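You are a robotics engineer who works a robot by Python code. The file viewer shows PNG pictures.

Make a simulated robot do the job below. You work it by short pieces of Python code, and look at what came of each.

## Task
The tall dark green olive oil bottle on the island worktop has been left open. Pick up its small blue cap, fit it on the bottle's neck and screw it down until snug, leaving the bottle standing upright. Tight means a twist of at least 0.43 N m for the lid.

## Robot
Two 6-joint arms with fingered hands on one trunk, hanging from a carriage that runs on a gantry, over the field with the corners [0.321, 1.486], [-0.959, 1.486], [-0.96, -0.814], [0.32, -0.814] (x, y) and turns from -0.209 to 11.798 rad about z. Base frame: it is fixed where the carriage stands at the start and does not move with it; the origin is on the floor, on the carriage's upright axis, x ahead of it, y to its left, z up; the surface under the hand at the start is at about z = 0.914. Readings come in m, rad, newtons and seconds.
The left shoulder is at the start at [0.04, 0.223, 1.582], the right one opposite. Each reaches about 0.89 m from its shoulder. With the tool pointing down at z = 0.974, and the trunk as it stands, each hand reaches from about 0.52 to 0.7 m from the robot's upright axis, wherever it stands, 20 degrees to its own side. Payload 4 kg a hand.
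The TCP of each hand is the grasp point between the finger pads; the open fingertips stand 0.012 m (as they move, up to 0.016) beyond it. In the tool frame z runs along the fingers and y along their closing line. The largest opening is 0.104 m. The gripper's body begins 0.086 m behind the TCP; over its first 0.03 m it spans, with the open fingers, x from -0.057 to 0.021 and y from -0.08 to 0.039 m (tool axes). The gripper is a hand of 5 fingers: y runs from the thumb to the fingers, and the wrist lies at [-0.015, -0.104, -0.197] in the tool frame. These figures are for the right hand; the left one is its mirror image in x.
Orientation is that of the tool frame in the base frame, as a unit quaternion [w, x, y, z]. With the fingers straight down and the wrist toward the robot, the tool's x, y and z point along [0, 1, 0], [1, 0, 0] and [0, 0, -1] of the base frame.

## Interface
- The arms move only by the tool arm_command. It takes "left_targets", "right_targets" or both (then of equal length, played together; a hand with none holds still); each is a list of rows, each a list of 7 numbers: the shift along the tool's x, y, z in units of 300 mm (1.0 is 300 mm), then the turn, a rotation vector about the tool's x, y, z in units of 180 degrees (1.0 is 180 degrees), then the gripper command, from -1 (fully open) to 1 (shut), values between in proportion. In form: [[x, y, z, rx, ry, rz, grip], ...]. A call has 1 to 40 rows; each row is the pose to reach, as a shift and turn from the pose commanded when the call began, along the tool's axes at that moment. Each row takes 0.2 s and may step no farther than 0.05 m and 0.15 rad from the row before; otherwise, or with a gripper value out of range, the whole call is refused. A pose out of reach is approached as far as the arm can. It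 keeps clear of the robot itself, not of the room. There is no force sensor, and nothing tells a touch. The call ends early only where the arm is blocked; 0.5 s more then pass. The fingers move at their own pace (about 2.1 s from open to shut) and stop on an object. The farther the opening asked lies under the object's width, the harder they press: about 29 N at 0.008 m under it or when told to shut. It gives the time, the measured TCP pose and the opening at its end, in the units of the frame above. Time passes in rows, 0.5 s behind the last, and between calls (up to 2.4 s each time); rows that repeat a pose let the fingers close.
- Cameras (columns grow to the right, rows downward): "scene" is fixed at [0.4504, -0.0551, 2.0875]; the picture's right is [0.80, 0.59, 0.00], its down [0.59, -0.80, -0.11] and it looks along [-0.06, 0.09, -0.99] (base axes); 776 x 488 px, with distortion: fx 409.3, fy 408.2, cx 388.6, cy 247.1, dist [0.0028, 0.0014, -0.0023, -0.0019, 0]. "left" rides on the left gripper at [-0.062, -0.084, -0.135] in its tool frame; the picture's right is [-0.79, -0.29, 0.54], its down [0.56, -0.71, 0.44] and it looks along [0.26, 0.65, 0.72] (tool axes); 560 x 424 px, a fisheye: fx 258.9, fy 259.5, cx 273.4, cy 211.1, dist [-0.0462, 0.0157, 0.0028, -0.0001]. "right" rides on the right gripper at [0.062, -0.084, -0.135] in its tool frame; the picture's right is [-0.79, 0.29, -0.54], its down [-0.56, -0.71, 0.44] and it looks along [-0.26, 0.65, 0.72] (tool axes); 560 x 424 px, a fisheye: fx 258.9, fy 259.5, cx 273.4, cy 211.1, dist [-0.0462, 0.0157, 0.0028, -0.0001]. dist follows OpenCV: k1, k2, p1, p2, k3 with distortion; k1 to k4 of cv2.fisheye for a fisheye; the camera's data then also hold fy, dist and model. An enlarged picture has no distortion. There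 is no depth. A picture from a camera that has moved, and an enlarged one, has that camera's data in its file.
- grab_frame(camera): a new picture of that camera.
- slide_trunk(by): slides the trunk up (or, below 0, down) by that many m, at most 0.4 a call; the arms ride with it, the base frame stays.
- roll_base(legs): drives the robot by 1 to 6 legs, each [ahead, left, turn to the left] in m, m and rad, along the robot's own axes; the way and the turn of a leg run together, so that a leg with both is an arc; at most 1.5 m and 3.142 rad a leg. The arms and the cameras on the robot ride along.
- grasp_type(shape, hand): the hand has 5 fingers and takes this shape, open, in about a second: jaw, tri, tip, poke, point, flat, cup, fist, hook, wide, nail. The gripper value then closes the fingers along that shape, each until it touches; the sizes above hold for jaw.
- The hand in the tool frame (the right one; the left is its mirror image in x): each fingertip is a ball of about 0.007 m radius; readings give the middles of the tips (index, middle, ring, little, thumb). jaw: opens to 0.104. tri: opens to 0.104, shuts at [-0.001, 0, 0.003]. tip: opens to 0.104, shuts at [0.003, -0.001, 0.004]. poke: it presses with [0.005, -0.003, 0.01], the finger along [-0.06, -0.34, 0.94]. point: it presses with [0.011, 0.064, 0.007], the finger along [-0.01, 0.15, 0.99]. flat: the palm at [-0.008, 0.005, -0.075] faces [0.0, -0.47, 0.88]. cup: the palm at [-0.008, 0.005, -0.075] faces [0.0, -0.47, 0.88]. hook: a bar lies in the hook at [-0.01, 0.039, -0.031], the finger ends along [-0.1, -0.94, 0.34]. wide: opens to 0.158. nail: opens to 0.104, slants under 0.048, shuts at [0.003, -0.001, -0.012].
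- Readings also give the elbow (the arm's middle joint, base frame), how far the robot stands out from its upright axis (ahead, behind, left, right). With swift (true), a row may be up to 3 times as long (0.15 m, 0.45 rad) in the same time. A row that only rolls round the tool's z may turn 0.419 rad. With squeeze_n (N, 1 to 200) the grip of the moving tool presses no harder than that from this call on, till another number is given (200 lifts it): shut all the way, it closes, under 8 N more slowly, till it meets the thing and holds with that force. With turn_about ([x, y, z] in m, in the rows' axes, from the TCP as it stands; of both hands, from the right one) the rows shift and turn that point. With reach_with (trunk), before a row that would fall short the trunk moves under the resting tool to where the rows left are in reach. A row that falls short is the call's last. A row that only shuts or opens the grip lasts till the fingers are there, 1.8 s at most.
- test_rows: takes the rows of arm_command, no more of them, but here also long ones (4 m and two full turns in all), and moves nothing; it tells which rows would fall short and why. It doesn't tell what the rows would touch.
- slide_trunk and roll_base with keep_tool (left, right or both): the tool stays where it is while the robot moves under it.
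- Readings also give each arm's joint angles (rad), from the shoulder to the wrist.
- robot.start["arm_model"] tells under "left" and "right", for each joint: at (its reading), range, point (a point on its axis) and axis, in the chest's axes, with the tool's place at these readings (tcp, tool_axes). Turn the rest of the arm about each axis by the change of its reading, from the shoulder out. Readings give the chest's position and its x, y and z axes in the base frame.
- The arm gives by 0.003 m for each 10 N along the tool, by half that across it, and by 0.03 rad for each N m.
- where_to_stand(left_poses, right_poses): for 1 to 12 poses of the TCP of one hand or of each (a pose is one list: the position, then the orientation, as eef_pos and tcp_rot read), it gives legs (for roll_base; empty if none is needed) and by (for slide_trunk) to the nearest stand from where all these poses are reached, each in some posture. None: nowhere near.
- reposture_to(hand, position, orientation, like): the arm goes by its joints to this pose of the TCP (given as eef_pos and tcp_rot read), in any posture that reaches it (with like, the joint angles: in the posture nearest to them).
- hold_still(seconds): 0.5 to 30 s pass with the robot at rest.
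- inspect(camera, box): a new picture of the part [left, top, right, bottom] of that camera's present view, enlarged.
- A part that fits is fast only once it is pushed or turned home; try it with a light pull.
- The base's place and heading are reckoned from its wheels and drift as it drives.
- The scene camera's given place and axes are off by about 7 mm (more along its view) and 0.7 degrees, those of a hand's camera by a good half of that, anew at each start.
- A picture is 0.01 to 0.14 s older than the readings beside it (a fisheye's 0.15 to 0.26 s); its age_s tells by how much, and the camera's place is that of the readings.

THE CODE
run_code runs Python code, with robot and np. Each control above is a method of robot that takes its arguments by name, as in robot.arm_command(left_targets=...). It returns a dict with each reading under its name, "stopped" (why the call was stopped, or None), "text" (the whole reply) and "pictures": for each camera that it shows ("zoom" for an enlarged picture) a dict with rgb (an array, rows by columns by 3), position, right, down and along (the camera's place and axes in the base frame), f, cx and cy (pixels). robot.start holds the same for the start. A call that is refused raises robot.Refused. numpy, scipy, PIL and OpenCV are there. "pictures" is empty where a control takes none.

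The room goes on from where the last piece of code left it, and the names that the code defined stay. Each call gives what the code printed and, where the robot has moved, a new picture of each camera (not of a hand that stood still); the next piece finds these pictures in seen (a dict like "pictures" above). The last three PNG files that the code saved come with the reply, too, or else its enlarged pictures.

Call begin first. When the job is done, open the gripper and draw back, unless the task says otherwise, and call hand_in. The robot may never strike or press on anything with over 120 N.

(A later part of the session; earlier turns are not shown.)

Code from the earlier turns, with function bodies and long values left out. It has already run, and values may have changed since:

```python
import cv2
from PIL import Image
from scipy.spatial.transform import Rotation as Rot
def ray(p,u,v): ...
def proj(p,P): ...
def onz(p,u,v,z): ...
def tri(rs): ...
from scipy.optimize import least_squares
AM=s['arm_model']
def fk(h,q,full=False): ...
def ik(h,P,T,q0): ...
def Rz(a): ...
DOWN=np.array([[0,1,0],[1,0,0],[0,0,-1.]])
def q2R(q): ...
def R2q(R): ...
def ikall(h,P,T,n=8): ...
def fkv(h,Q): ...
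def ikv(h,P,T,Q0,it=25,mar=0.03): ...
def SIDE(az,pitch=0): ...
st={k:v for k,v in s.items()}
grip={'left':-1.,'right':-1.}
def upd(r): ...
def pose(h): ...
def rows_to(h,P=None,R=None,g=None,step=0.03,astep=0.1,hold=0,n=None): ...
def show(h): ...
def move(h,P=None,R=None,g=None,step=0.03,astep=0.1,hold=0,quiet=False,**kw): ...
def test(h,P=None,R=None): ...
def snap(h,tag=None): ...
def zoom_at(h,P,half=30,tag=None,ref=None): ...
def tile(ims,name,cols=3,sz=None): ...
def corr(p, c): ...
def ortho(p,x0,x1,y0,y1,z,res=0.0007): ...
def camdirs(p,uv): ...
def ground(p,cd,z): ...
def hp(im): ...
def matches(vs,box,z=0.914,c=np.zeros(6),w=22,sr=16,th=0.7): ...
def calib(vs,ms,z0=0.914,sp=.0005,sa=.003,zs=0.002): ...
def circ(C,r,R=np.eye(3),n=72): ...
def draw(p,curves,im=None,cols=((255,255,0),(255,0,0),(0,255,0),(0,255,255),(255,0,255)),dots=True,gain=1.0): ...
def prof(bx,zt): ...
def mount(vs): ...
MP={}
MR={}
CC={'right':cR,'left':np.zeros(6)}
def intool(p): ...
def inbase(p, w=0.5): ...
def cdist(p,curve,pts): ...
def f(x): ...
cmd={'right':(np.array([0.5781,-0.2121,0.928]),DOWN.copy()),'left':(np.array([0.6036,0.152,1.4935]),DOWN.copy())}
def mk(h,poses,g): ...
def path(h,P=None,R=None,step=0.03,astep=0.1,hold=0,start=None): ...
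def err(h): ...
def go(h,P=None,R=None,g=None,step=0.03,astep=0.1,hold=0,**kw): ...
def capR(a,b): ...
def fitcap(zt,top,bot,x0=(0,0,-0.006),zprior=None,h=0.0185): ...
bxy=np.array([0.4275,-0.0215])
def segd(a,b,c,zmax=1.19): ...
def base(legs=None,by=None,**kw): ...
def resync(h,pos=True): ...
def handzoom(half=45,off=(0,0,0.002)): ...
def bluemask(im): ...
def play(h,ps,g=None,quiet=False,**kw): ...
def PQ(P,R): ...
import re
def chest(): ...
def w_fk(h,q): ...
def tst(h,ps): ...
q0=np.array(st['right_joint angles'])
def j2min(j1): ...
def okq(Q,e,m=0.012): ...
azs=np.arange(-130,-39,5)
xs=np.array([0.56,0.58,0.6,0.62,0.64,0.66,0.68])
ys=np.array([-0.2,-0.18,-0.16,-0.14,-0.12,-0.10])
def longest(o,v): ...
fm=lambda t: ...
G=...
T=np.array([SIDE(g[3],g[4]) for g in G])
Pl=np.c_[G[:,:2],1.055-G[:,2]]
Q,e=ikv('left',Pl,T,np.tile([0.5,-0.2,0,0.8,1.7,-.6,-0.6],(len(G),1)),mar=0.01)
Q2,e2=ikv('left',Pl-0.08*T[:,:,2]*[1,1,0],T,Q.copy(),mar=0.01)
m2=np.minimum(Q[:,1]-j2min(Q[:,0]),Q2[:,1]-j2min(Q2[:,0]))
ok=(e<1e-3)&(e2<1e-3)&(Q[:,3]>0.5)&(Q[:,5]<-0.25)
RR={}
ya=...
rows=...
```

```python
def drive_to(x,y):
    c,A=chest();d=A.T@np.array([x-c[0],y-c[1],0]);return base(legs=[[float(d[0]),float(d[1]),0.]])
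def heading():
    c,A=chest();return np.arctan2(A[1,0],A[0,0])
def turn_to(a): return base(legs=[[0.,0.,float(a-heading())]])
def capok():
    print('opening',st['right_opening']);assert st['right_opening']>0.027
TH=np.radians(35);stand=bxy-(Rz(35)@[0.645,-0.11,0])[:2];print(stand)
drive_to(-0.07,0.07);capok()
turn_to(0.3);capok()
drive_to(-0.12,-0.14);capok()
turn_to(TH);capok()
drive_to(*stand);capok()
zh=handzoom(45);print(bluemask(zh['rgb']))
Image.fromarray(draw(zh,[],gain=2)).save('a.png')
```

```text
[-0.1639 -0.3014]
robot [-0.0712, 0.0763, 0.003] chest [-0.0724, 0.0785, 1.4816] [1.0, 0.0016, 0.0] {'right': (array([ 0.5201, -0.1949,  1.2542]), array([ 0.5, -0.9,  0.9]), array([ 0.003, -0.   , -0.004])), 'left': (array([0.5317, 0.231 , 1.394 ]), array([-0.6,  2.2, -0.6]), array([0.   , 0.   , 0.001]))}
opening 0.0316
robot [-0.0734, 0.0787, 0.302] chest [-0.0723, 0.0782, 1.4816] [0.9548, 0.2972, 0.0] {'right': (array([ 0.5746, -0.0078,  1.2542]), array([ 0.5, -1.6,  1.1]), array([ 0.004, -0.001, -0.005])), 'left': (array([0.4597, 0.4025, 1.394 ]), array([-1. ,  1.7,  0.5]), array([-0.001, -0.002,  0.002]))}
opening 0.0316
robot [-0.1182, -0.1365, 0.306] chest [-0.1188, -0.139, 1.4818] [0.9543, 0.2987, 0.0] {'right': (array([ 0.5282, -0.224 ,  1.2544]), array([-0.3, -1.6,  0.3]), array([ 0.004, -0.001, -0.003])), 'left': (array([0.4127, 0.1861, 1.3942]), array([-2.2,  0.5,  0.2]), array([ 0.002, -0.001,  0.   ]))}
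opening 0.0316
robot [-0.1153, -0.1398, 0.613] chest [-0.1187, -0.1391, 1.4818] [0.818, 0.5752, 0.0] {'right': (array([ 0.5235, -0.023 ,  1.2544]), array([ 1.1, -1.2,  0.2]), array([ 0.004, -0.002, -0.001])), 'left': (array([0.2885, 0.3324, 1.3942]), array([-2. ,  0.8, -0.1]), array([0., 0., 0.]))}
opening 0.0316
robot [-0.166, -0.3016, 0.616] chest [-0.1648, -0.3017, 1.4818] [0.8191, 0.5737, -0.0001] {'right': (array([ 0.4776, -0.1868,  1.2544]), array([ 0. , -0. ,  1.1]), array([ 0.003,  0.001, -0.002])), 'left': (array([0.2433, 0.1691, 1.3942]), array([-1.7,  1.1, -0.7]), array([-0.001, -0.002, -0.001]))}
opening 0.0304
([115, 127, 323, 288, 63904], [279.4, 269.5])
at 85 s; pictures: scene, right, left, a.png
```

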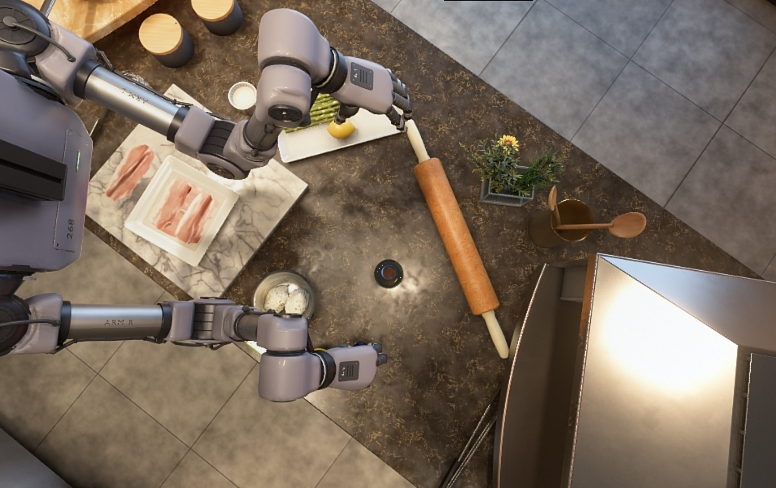

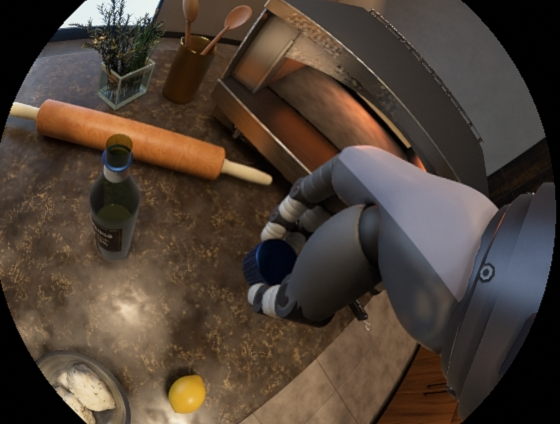

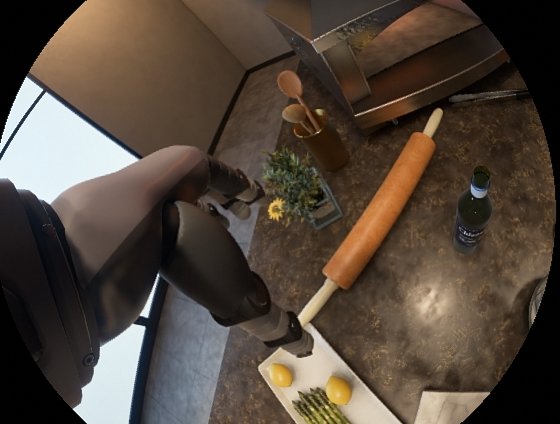

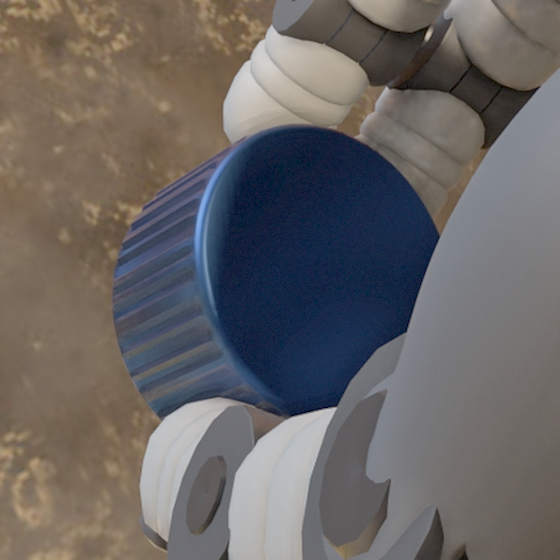

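```python
pr=snap('right');zr=zoom_at('right',[*bxy,1.175],30,ref=pr)
pl=snap('left');zl=zoom_at('left',[*bxy,1.175],25,ref=pl)
MP['left']=MP['right']*[-1,1,1];MP['left']=np.array([-0.062,-0.084,-0.1355]);MR['left']=mount([pl])[1];print(mount([pl]))
tile([draw(inbase(z),prof(bxy,1.189)[:3],gain=1.5) for z in (zr,zl)],'a.png',2)
base(by=-0.042)
AZ=35-91;LG=SIDE(AZ,4)
c,A=chest()
def w_ik(h,P,R,q0):
    c,A=chest();return ik(h,A.T@(np.array(P)-c),A.T@R,q0)
ap=LG[:,2]*[1,1,0];ap/=np.linalg.norm(ap)
Pg=np.r_[bxy,1.055]
for b,u in ((-0.01,0),(0,0),(0.05,0),(0.1,0),(0.14,0.05),(0.16,0.08)):
    q,e=w_ik('left',Pg-b*ap+[0,0,u],LG,[0.5,-0.2,0,0.8,1.7,-.6,-0.6]);print(b,u,q.round(2),round(e,4),round(q[1]-j2min(q[0]),3))
qpre=w_ik('left',Pg-0.14*ap+[0,0,0.05],LG,[0.5,-0.2,0,0.8,1.7,-.6,-0.6])[0]
qs0=np.array(st['left_joint angles'])
qm=(qs0+qpre)/2+np.array([0,0.15,0,0,0,0,0])
for t in np.linspace(0,1,11):
    q=(1-t)**2*qs0+2*t*(1-t)*qm+t*t*qpre
    P,R=w_fk('left',q);w=c+A@fk('left',q,True)[2][5]
    print(round(t,1),'tcp',P.round(3),'z',R[:,2].round(2),'wrist',w.round(3),'d bottle',np.linalg.norm(P[:2]-bxy).round(3),round(q[1]-j2min(q[0]),3))
```

```text
(array([-0.062 , -0.0838, -0.1358]), array([[-0.7878,  0.5586,  0.2593],
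       [-0.2885, -0.7068,  0.6459],
       [ 0.5441,  0.434 ,  0.718 ]]), array([0., 0., 0.]))
robot [-0.1652, -0.3023, 0.609] chest [-0.1664, -0.3011, 1.4418] [0.8191, 0.5737, 0.0] {'right': (array([ 0.476 , -0.1862,  1.2144]), array([ 3.2, -1.7, -0.1]), array([ 0.003,  0.001, -0.002])), 'left': (array([0.2417, 0.1697, 1.3542]), array([-0.2,  1.5, -2.2]), array([-0.001, -0.002, -0.001]))}
-0.01 0 [ 0.62 -0.25  0.    0.79  1.43 -0.77 -0.19] 0.0 0.07
0 0 [ 0.61 -0.23  0.    0.82  1.43 -0.78 -0.17] 0.0 0.08
0.05 0 [ 0.57 -0.15  0.    0.92  1.44 -0.85 -0.1 ] 0.0 0.142
0.1 0 [ 0.55 -0.07  0.    0.96  1.49 -0.9  -0.07] 0.0 0.222
0.14 0.05 [ 0.49 -0.01  0.    1.21  1.39 -0.95  0.16] 0.0 0.256
0.16 0.08 [ 0.49  0.02  0.    1.32  1.36 -0.98  0.28] 0.0 0.288
0.0 tcp [0.241 0.17  1.353] z [ 0. -0. -1.] wrist [0.146 0.123 1.55 ] d bottle 0.268 0.056
0.1 tcp [0.266 0.182 1.318] z [ 0.04 -0.04 -1.  ] wrist [0.159 0.151 1.512] d bottle 0.26 0.116
0.2 tcp [0.289 0.185 1.282] z [ 0.09 -0.11 -0.99] wrist [0.17  0.176 1.471] d bottle 0.249 0.171
0.3 tcp [0.307 0.181 1.246] z [ 0.15 -0.21 -0.97] wrist [0.177 0.197 1.427] d bottle 0.235 0.205
0.4 tcp [0.322 0.171 1.214] z [ 0.2  -0.33 -0.92] wrist [0.181 0.214 1.381] d bottle 0.219 0.234
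0.5 tcp [0.334 0.156 1.185] z [ 0.26 -0.46 -0.85] wrist [0.182 0.225 1.334] d bottle 0.201 0.257
0.6 tcp [0.342 0.139 1.161] z [ 0.31 -0.58 -0.75] wrist [0.18  0.231 1.286] d bottle 0.182 0.27
0.7 tcp [0.347 0.123 1.143] z [ 0.37 -0.7  -0.62] wrist [0.176 0.232 1.239] d bottle 0.166 0.277
0.8 tcp [0.349 0.109 1.128] z [ 0.43 -0.78 -0.45] wrist [0.17  0.227 1.192] d bottle 0.152 0.279
0.9 tcp [0.35  0.099 1.116] z [ 0.49 -0.83 -0.27] wrist [0.162 0.216 1.147] d bottle 0.143 0.271
1.0 tcp [0.349 0.095 1.105] z [ 0.56 -0.83 -0.07] wrist [0.152 0.2   1.104] d bottle 0.14 0.256
at 86 s; pictures: scene, right, left, a.png
```

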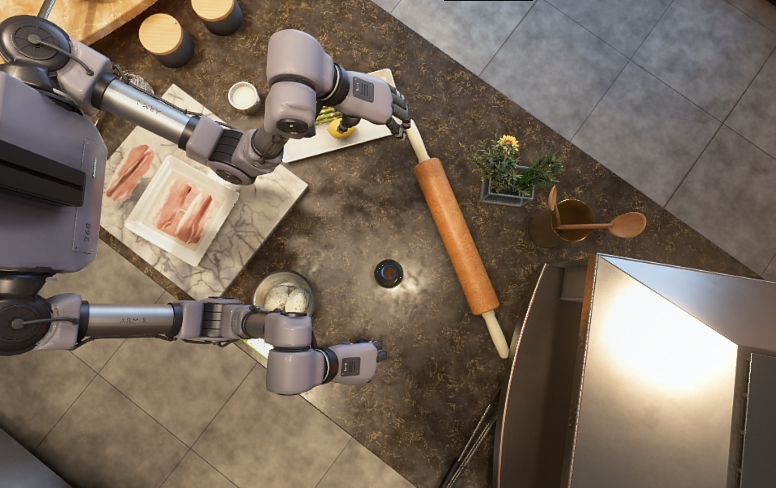

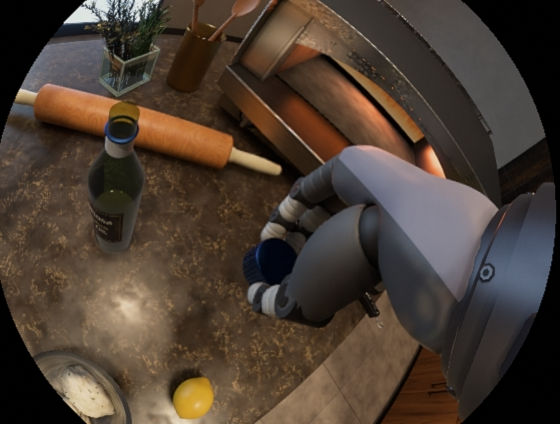

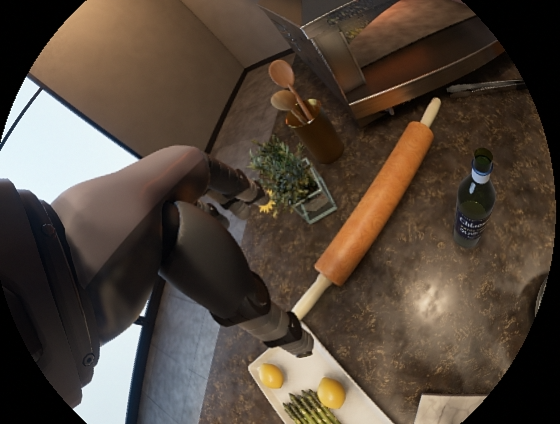

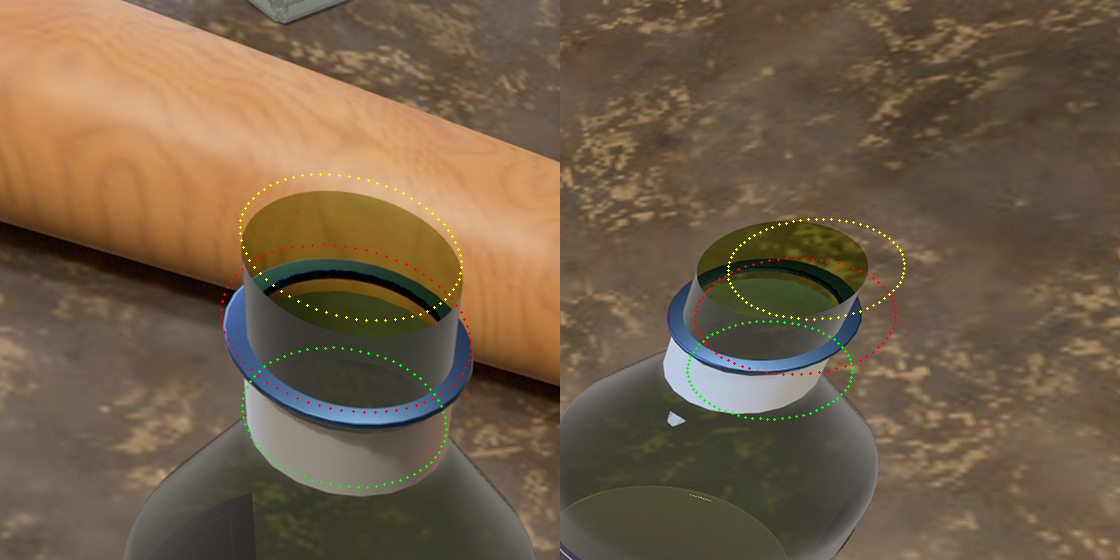

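```python
resync('left')
def qpath(t): return (1-t)**2*qs0+2*t*(1-t)*qm+t*t*qpre
allp=[w_fk('left',qpath(t)) for t in np.linspace(0,1,25)[1:]]
print(tst('left',allp))
vl=[snap('left')];zls=[]
for k in range(0,24,6):
    play('left',allp[k:k+6]+[allp[k+5]]*2)
    vl.append(snap('left'));zls.append(zoom_at('left',[*bxy,1.175],28,ref=vl[-1]))
    capok()
tile([v['rgb'] for v in vl[1:]],'a.png',2)
tile([draw(inbase(z),prof(bxy,1.189)[:3],gain=1.5) for z in zls],'b.png',2)
```

```text
every row is in reach
left fingertips at the last pose, as now bent (base frame): [[0.399, 0.124, 1.115], [0.4, 0.125, 1.094], [0.397, 0.129, 1.074], [0.382, 0.143, 1.051], [0.301, 0.06, 1.104]]
left cmd [0.2985 0.1839 1.2637] err mm [ 0.3 -1.6  0.8] rad [0.003 0.001 0.004] open 0.1037 q [0.874, -0.208, 0.0, 1.546, 0.075, -1.747, 0.019] t 87.5
opening 0.0308
left cmd [0.3337 0.156  1.185 ] err mm [0.6 0.7 0.3] rad [-0.     0.003  0.006] open 0.1037 q [0.749, -0.105, 0.0, 1.435, 0.515, -1.482, 0.073] t 89.4
opening 0.0306
left cmd [0.3483 0.1158 1.135 ] err mm [-0.7 -0.6  0.3] rad [-0.004 -0.002 -0.005] open 0.1037 q [0.618, -0.037, 0.0, 1.328, 0.96, -1.22, 0.119] t 91.0
opening 0.0306
left cmd [0.3492 0.0946 1.105 ] err mm [-0.6  1.4 -0.7] rad [0.001 0.003 0.001] open 0.1037 q [0.49, -0.012, 0.0, 1.222, 1.386, -0.956, 0.176] t 92.9
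opening 0.0306
at 93 s; pictures: scene, left, a.png, b.png
```

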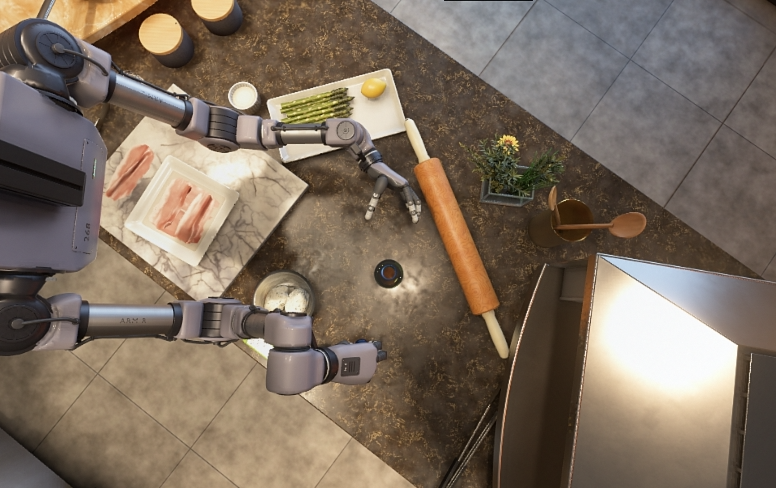

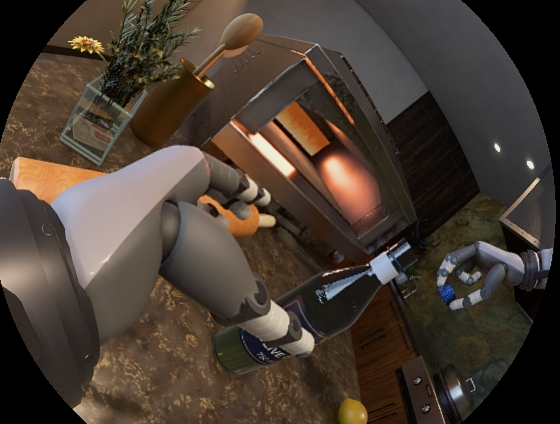

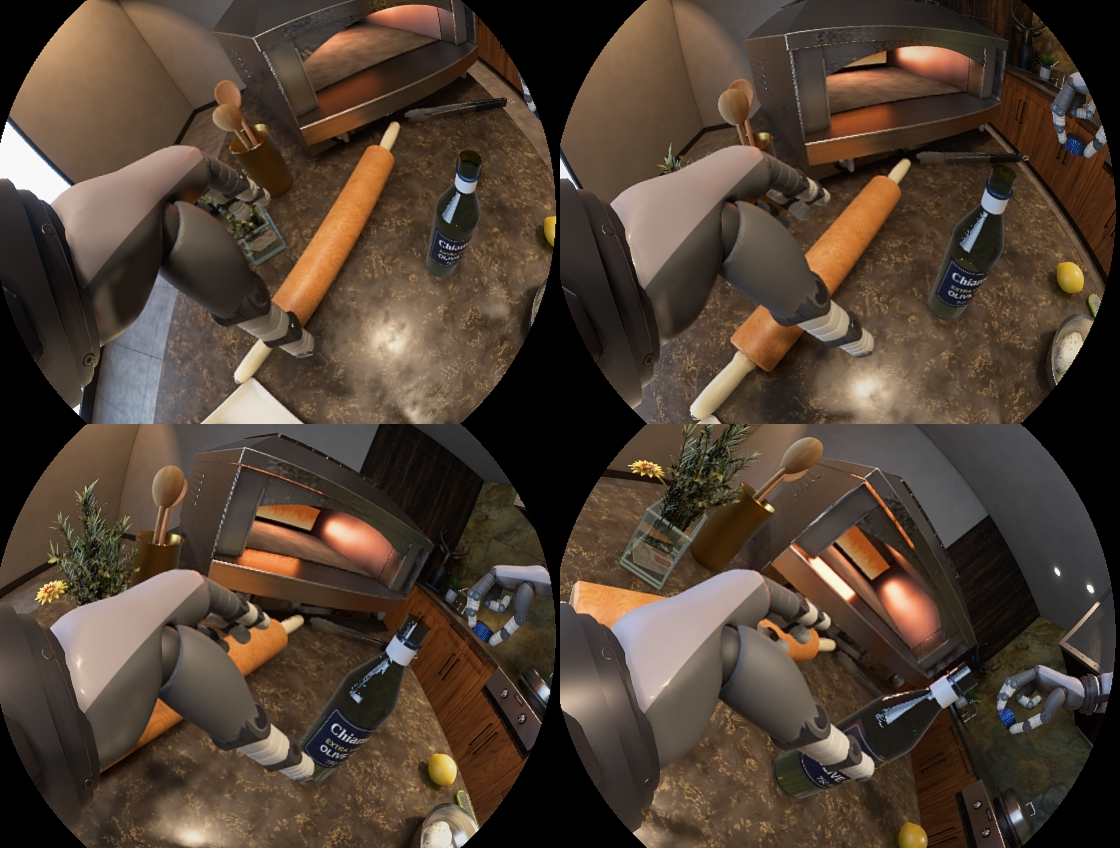

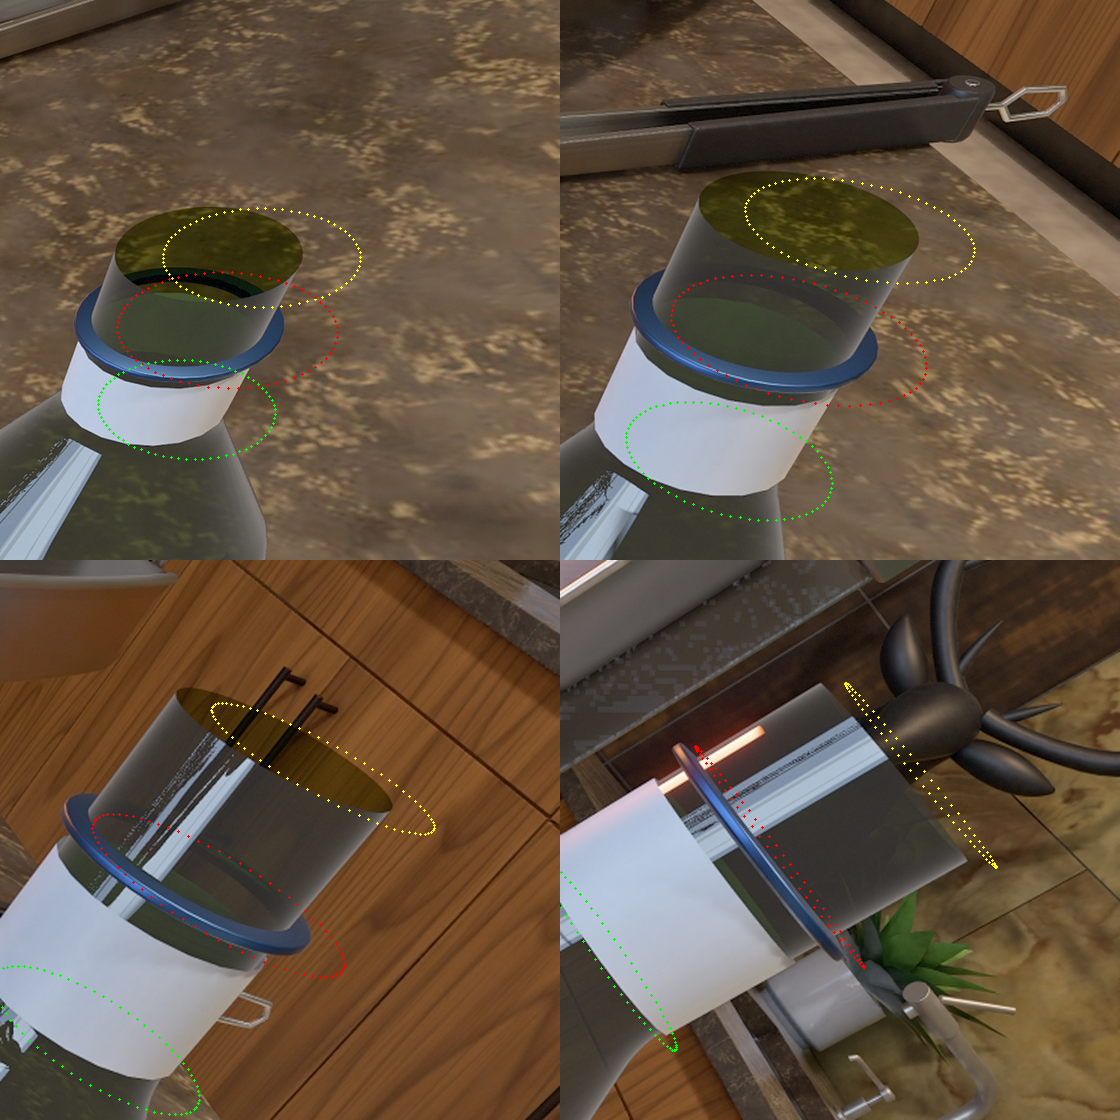

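```python
MP['left'],MR['left'],sd=mount([pl]+vl);print(MP['left'],sd)
CC['left']=np.zeros(6)
vlb=[inbase(v) for v in vl]
msl,Ol=matches(vlb,(0.2,0.75,-0.3,0.25),sr=24,th=0.65)
print([(i,j,len(a)) for i,j,a,b in msl])
xl=calib(vlb,msl,z0=0.9135,zs=0.001)
CC['left']=xl[:6]
obs=[(zl,(220,270)),(zls[0],(209,253)),(zls[1],(249,222)),(zls[2],(284,191)),(zls[3],(334,212))]
print(tri([ray(inbase(z),*uv) for z,uv in obs]))
print(tri([ray(inbase(z),*uv) for z,uv in obs+[(zr,(351,263))]*3]))
print(onz(inbase(zr),351,263,1.189),onz(inbase(zr),351,263,1.187))
```

```text
[-0.0618 -0.084  -0.1343] [0.0011 0.0008 0.0009]
[(0, 1, 357), (0, 2, 249), (0, 3, 167), (0, 4, 79), (1, 2, 340), (1, 3, 217), (1, 4, 108), (2, 3, 220), (2, 4, 116), (3, 4, 111)]
c [0.0118 0.0033 0.0004 0.0014 0.0078 0.0017] z 0.9289361090767717 sd [0.0009 0.0012 0.0016 0.0017 0.0022 0.0021 0.0009] med res mm 0.14695283494939035 before 1.3751273457499935
[[ 0.0022 -0.0015  0.0027 -0.0005  0.0017  0.0031]
 [ 0.0008 -0.0005  0.0002 -0.0004  0.005   0.0015]
 [-0.001  -0.0001 -0.0005  0.0001  0.0037 -0.0005]
 [-0.0001  0.0004 -0.0012 -0.0027 -0.0061 -0.001 ]
 [-0.0017  0.0018 -0.0012  0.0038 -0.0025 -0.0027]]
(array([ 0.4184, -0.0231,  1.1935]), [np.float64(0.0021329284138329094), np.float64(0.0021205407550748084), np.float64(0.001710642857580652), np.float64(0.0004988158236577882), np.float64(0.001362784236792381)])
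(array([ 0.4236, -0.0263,  1.1911]), [np.float64(0.002474199317989642), np.float64(0.0034881793769762034), np.float64(0.0023354150025358244), np.float64(0.0017657892379699808), np.float64(0.0041003901272185965), np.float64(0.0018532568485169227), np.float64(0.0018532568485169227), np.float64(0.0018532568485169227)])
[ 0.426  -0.0248  1.189 ] [ 0.4265 -0.0232  1.187 ]
at 93 s; pictures: none, as the robot has not moved
```

```python
CC['left']=np.zeros(6)
print(tri([ray(inbase(z),*uv) for z,uv in obs]))
ob0=[(inbase(z),uv) for z,uv in obs]
def f(x):
    r=[]
    for p,uv in ob0:
        o,d=ray(corr(p,x[:6]),*uv);r+=list(np.cross(x[6:9]-o,d)/0.0012)
    o,d=ray(inbase(zr),351,263);r+=list(np.cross(x[6:9]-o,d)/0.002)
    return np.r_[r,x[:3]/0.003,x[3:6]/0.006,(x[8]-1.188)/0.002]
r=least_squares(f,np.r_[np.zeros(6),bxy,1.189],x_scale=1e-3);print(r.x,r.fun.round(1))
CC['left']=r.x[:6];M1=r.x[6:9]
zf=zoom_at('left',[*M1[:2],1.06],120,ref=vl[-1])
P,R=pose('right')
zcap=zoom_at('left',P,22,ref=vl[-1])
tile([draw(inbase(zf),prof(M1[:2],M1[2]),gain=1.5),draw(zcap,[],gain=1.5)],'a.png',2)
```

```text
(array([ 0.4293, -0.017 ,  1.1879]), [np.float64(0.0008876443529765984), np.float64(0.0026510473694608874), np.float64(0.0011450117290042118), np.float64(0.0007963811600946336), np.float64(0.00347466719935589)])
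[ 0.0023  0.0012 -0.0028  0.0035  0.0049  0.0029  0.4271 -0.0216  1.1894] [-0.1  0.7 -0.3  0.9 -0.7  1.3  0.3 -0.2  0.7 -0.6 -0.7  0.1 -0.2 -0.3 -1.5 -1.4  0.5 -0.   0.8  0.4 -0.9  0.6  0.8  0.5  0.7]
at 93 s; pictures: a.png
```

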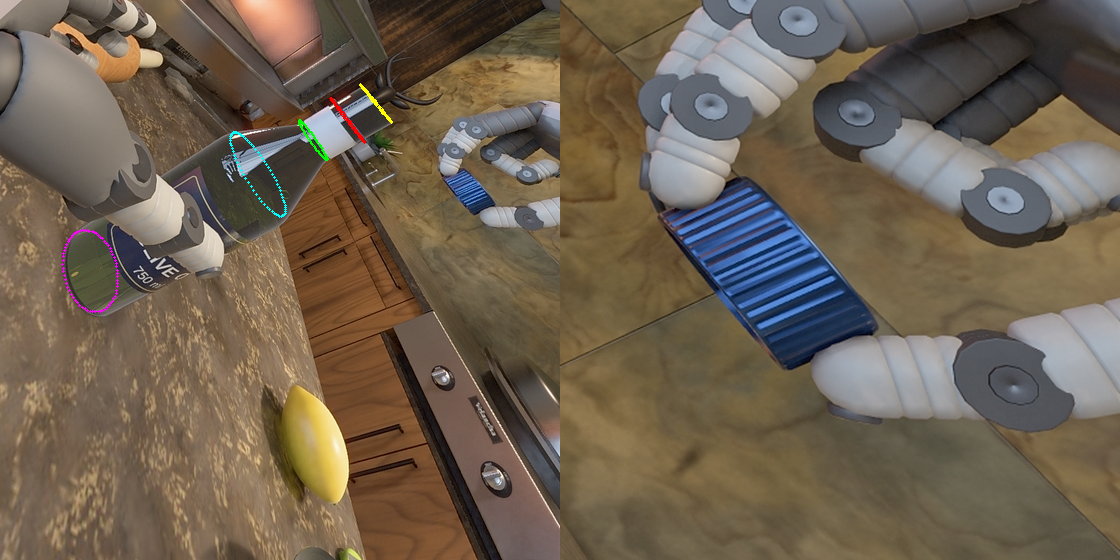

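```python
bxy=M1[:2].copy();Pg=np.r_[bxy,1.053]
print(tst('left',path('left',Pg-0.07*ap,LG)+path('left',Pg+0.003*ap,LG,start=(Pg-0.07*ap,LG),step=0.01))[:200])
go('left',Pg-0.065*ap,LG,step=0.02,hold=1)
p1=snap('left');p1r=snap('right')
tile([draw(inbase(p1),prof(bxy,1.189),gain=1.5),draw(p1r,[],gain=1.5)],'a.png',2)
zsn=robot.inspect(camera='scene',box=[310,180,470,320])['pictures']['zoom'];Image.fromarray(zsn['rgb']).save('b.png')
```

```text
every row is in reach
left fingertips at the last pose, as now bent (base frame): [[0.479, 0.005, 1.063], [0.479, 0.006, 1.042], [0.476, 0.011, 1.021], [0.462, 0.025, 0.999], [0.381, -0.059, 1.052]]
left cmd [0.3907 0.0323 1.053 ] err mm [-1.2  0.1 -0.3] rad [0.001 0.003 0.001] open 0.1037 q [0.552, -0.129, 0.0, 0.944, 1.443, -0.862, -0.086] t 95.1
at 95 s; pictures: scene, left, a.png, b.png
```

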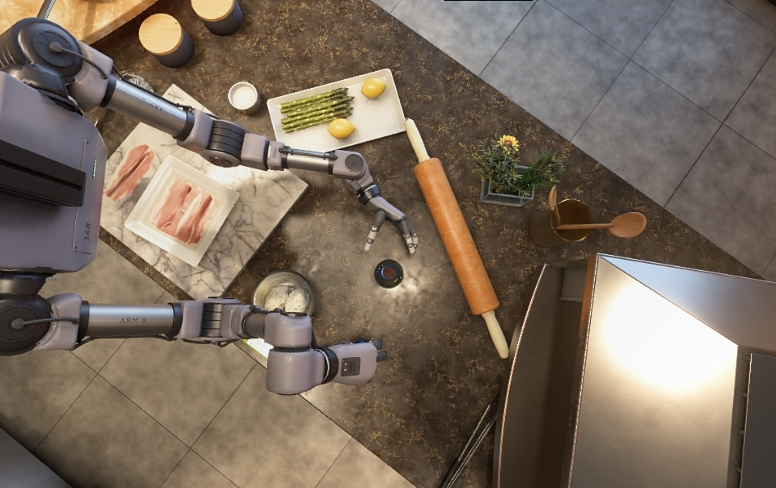

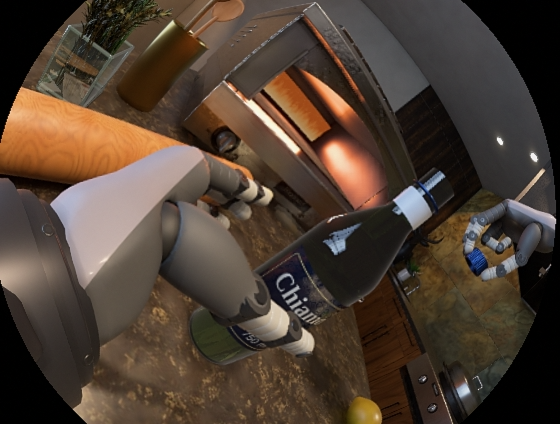

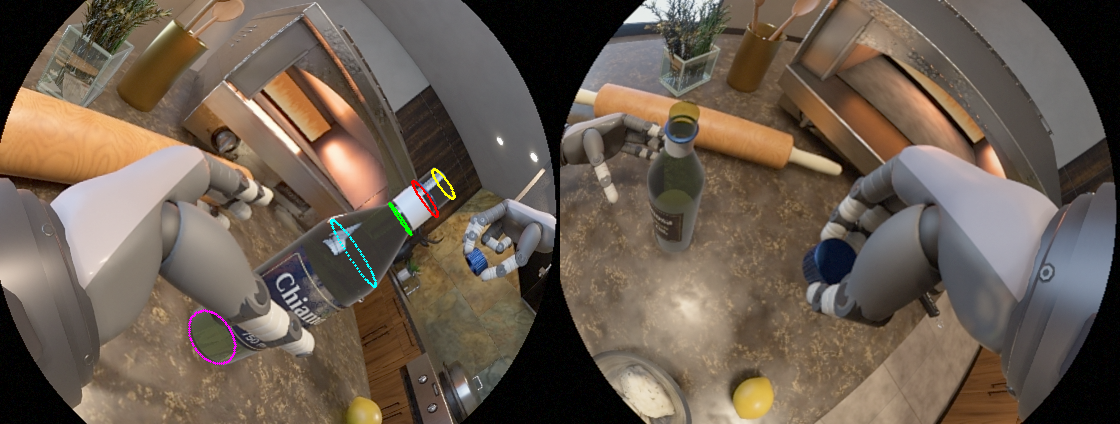

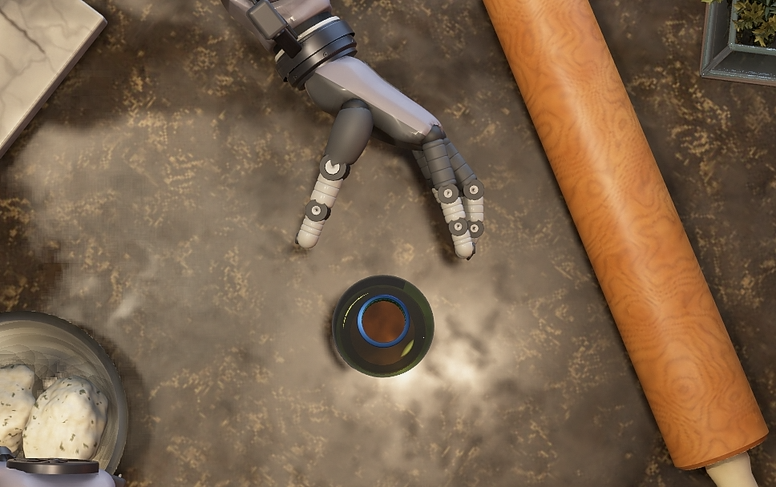

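```python
go('left',Pg+0.004*ap+0.001*LG[:,1],LG,step=0.012,hold=2)
zsn=robot.inspect(camera='scene',box=[340,225,440,310])['pictures']['zoom'];Image.fromarray(zsn['rgb']).save('b.png')
p1=snap('left')
zn0=zoom_at('left',[*bxy,1.175],40,ref=p1);zr0=zoom_at('right',[*bxy,1.175],30)
tile([draw(inbase(z),prof(bxy,1.189)[:3],gain=1.5) for z in (zn0,zr0)],'a.png',2)
```

```text
left cmd [ 0.4301 -0.0243  1.053 ] err mm [ 1.2  0.4 -0.2] rad [0.001 0.003 0.001] open 0.1037 q [0.618, -0.237, 0.0, 0.803, 1.429, -0.775, -0.175] t 96.9
at 97 s; pictures: scene, left, b.png, a.png
```

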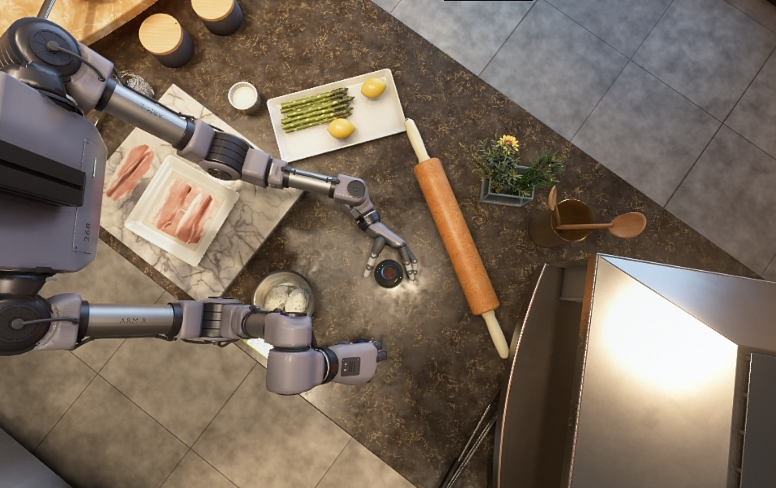

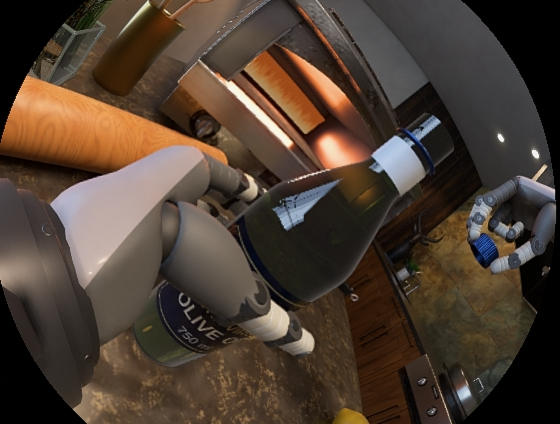

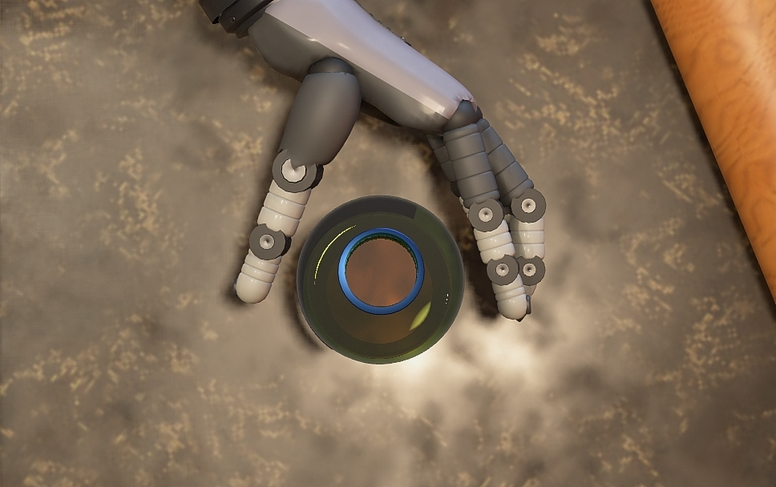

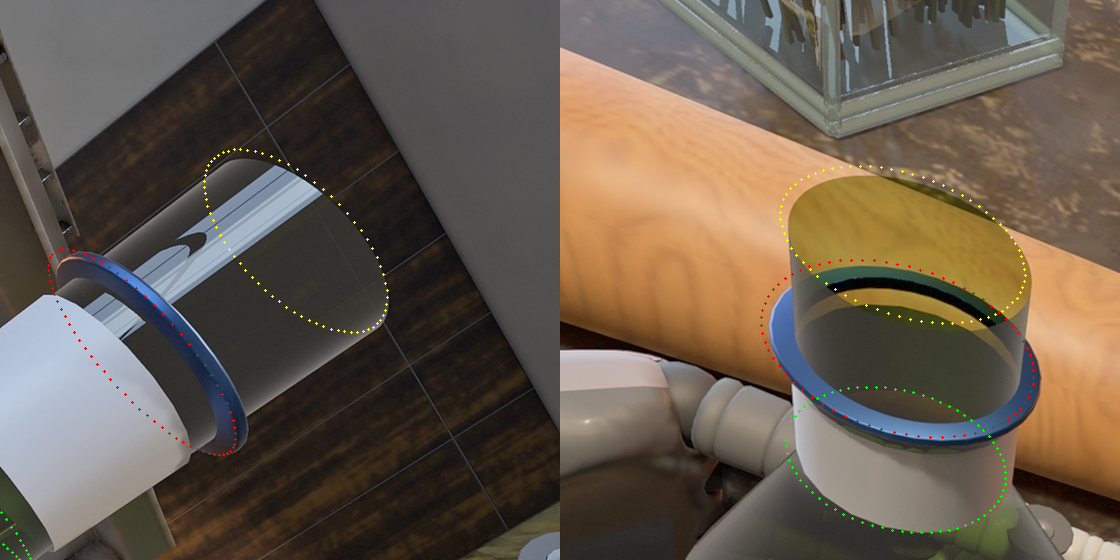

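```python
go('left',g=1,hold=10,squeeze_n=6);print(st['left_fingertips']);capok()
zsn=robot.inspect(camera='scene',box=[340,225,440,310])['pictures']['zoom'];Image.fromarray(zsn['rgb']).save('b.png')
p1=snap('left')
zn1=zoom_at('left',[*bxy,1.175],40,ref=p1);zr1=zoom_at('right',[*bxy,1.175],30)
tile([draw(inbase(z),prof(bxy,1.189)[:3],gain=1.5) for z in (zn1,zr1)],'a.png',2)
```

```text
left cmd [ 0.4301 -0.0243  1.053 ] err mm [ 1.5  0.4 -0.2] rad [ 0.001 -0.    -0.001] open 0.0674 q [0.618, -0.237, 0.0, 0.801, 1.431, -0.775, -0.178] t 100.5
[[-0.0096, 0.0376, 0.0034], [0.0103, 0.0382, 0.0038], [0.0295, 0.0401, -0.0001], [0.0509, 0.0355, -0.0126], [-0.0007, -0.0439, 0.0036]]
opening 0.0306
at 101 s; pictures: scene, left, b.png, a.png
```

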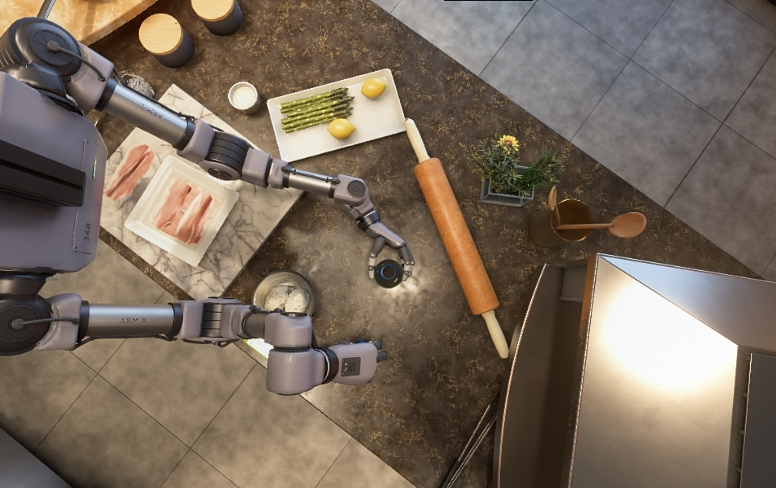

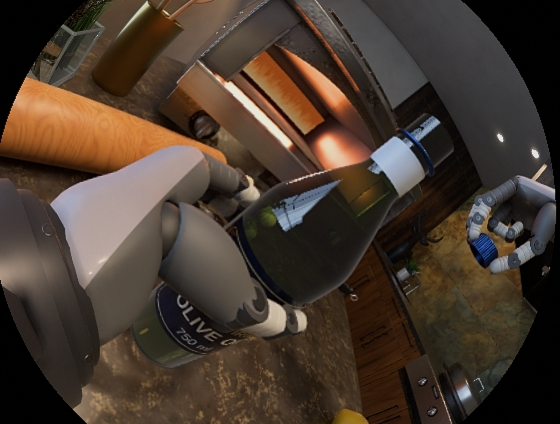

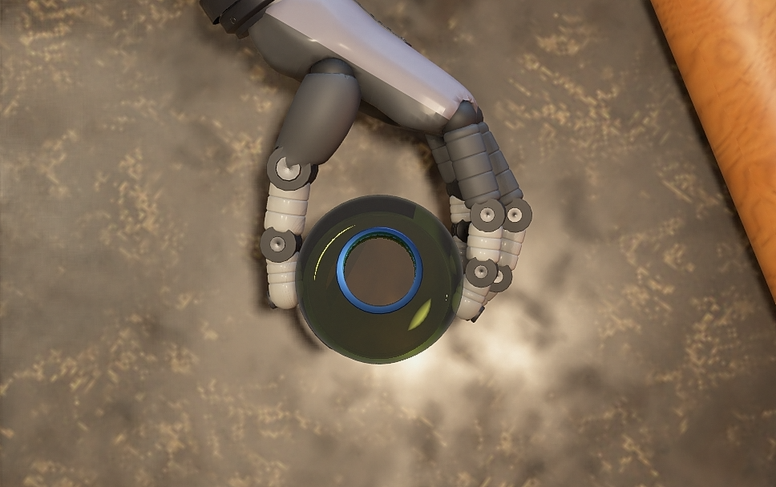

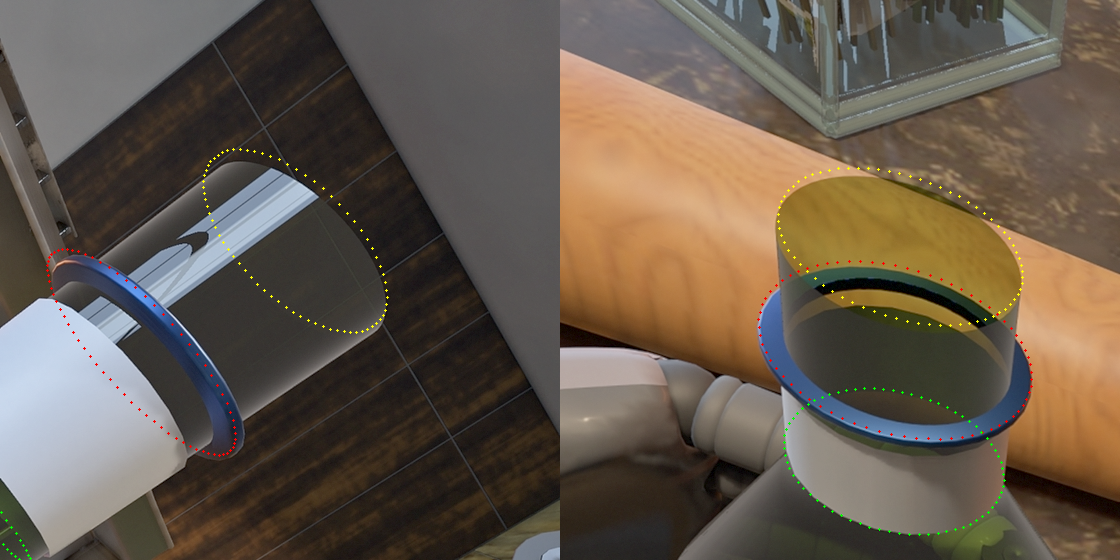

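```python
resync('right')
RY=lambda a: Rz(a)@DOWN
p1_=(np.array([0.47,-0.15,1.228]),RY(60));p2_=(np.array([*bxy,1.225]),RY(100))
ps=path('right',*p1_,step=0.01,astep=0.05)+path('right',*p2_,step=0.01,astep=0.05,start=p1_,hold=2)
t=tst('right',ps);print(len(ps),t[:200]);assert 'every row' in t
play('right',ps);capok()
def two(halfL=55,zc=1.195):
    a=zoom_at('left',[*bxy,zc],halfL);b=handzoom(55,off=(0,0,0.015));return a,b
zL,zR=two()
tile([draw(zL,[],gain=1.7),draw(zR,[],gain=1.7)],'a.png',2)
```

```text
25 every row is in reach
right fingertips at the last pose, as now bent (base frame): [[0.416, -0.001, 1.221], [0.432, 0.002, 1.222], [0.454, -0.022, 1.286], [0.469, -0.022, 1.292], [0.43, -0.044, 1.222]
right cmd [ 0.4271 -0.0216  1.225 ] err mm [-1.4  1.   0.3] rad [ 0.002  0.    -0.   ] open 0.0312 q [0.958, -0.138, 0.0, 1.323, 0.492, -1.887, -0.782] t 106.0
opening 0.0312
at 106 s; pictures: scene, right, a.png
```

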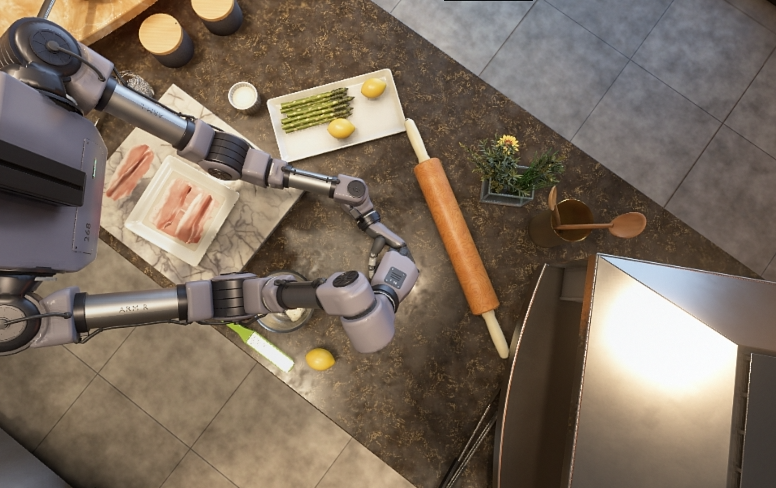

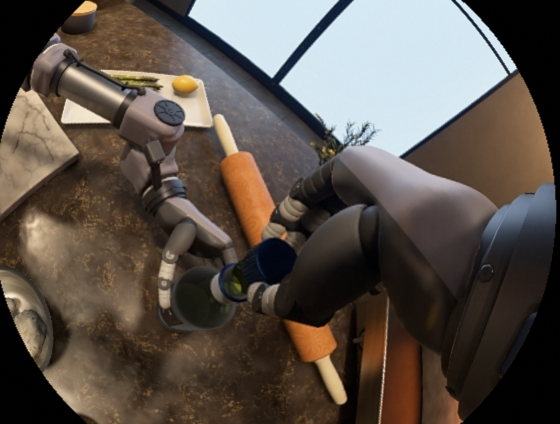

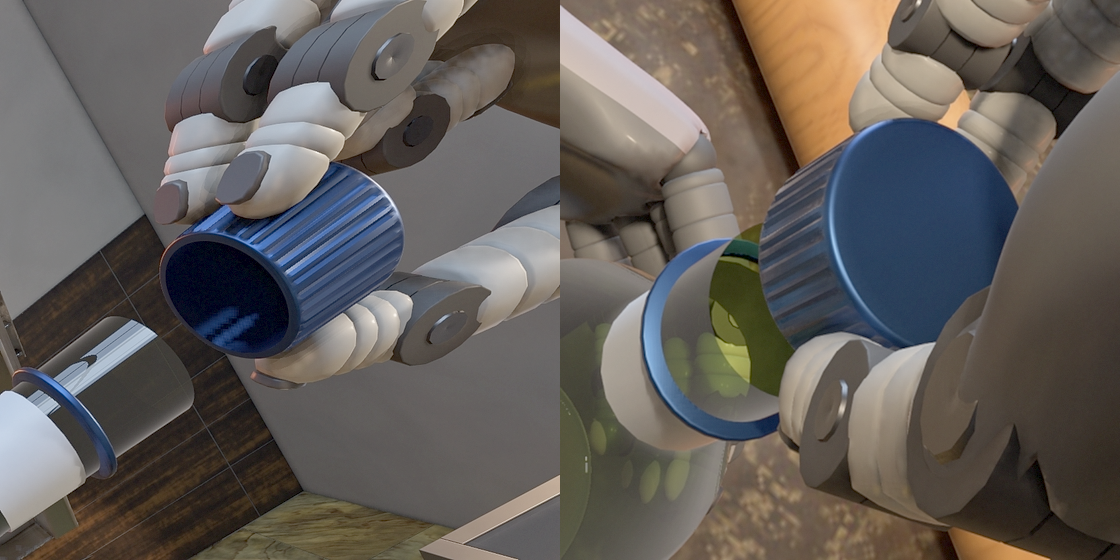

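```python
def virt(p,target,ppm=9000,size=800,up=(0,0,1)):
    a=np.array(target)-p['position'];D=np.linalg.norm(a);a/=D
    r=np.cross(a,up);r/=np.linalg.norm(r);d=np.cross(a,r)
    f=ppm*D;v=dict(position=p['position'],right=r,down=d,along=a,f=f,cx=size/2,cy=size/2)
    U,V=np.meshgrid(np.arange(size),np.arange(size))
    dirs=a+((U-size/2)/f).reshape(-1,1)*r+((V-size/2)/f).reshape(-1,1)*d
    uv=proj(p,p['position']+dirs).astype(np.float32).reshape(size,size,2)
    v['rgb']=cv2.remap(p['rgb'],uv[...,0],uv[...,1],cv2.INTER_CUBIC);return v
def vv(zL,zR,zc=1.198): return virt(inbase(zL),[*bxy,zc]),virt(inbase(zR),[*bxy,zc])
vL,vR=vv(zL,zR)
P,R=cmd['right'];cb=P+R@[-0.001,-0.002,0.0125]
def model(N,cb,Rc=np.eye(3)): return [circ(N,0.0146),circ(np.array(N)-[0,0,0.0215],0.0172),circ(cb,0.0169,Rc),circ(cb+Rc[:,2]*0.0185,0.0169,Rc)]
tile([draw(v,[],gain=1.8) for v in (vL,vR)],'a.png',2)
tile([draw(v,model([*bxy,1.189],cb),gain=1.8) for v in (vL,vR)],'b.png',2)
```

```text
at 106 s; pictures: a.png, b.png
```

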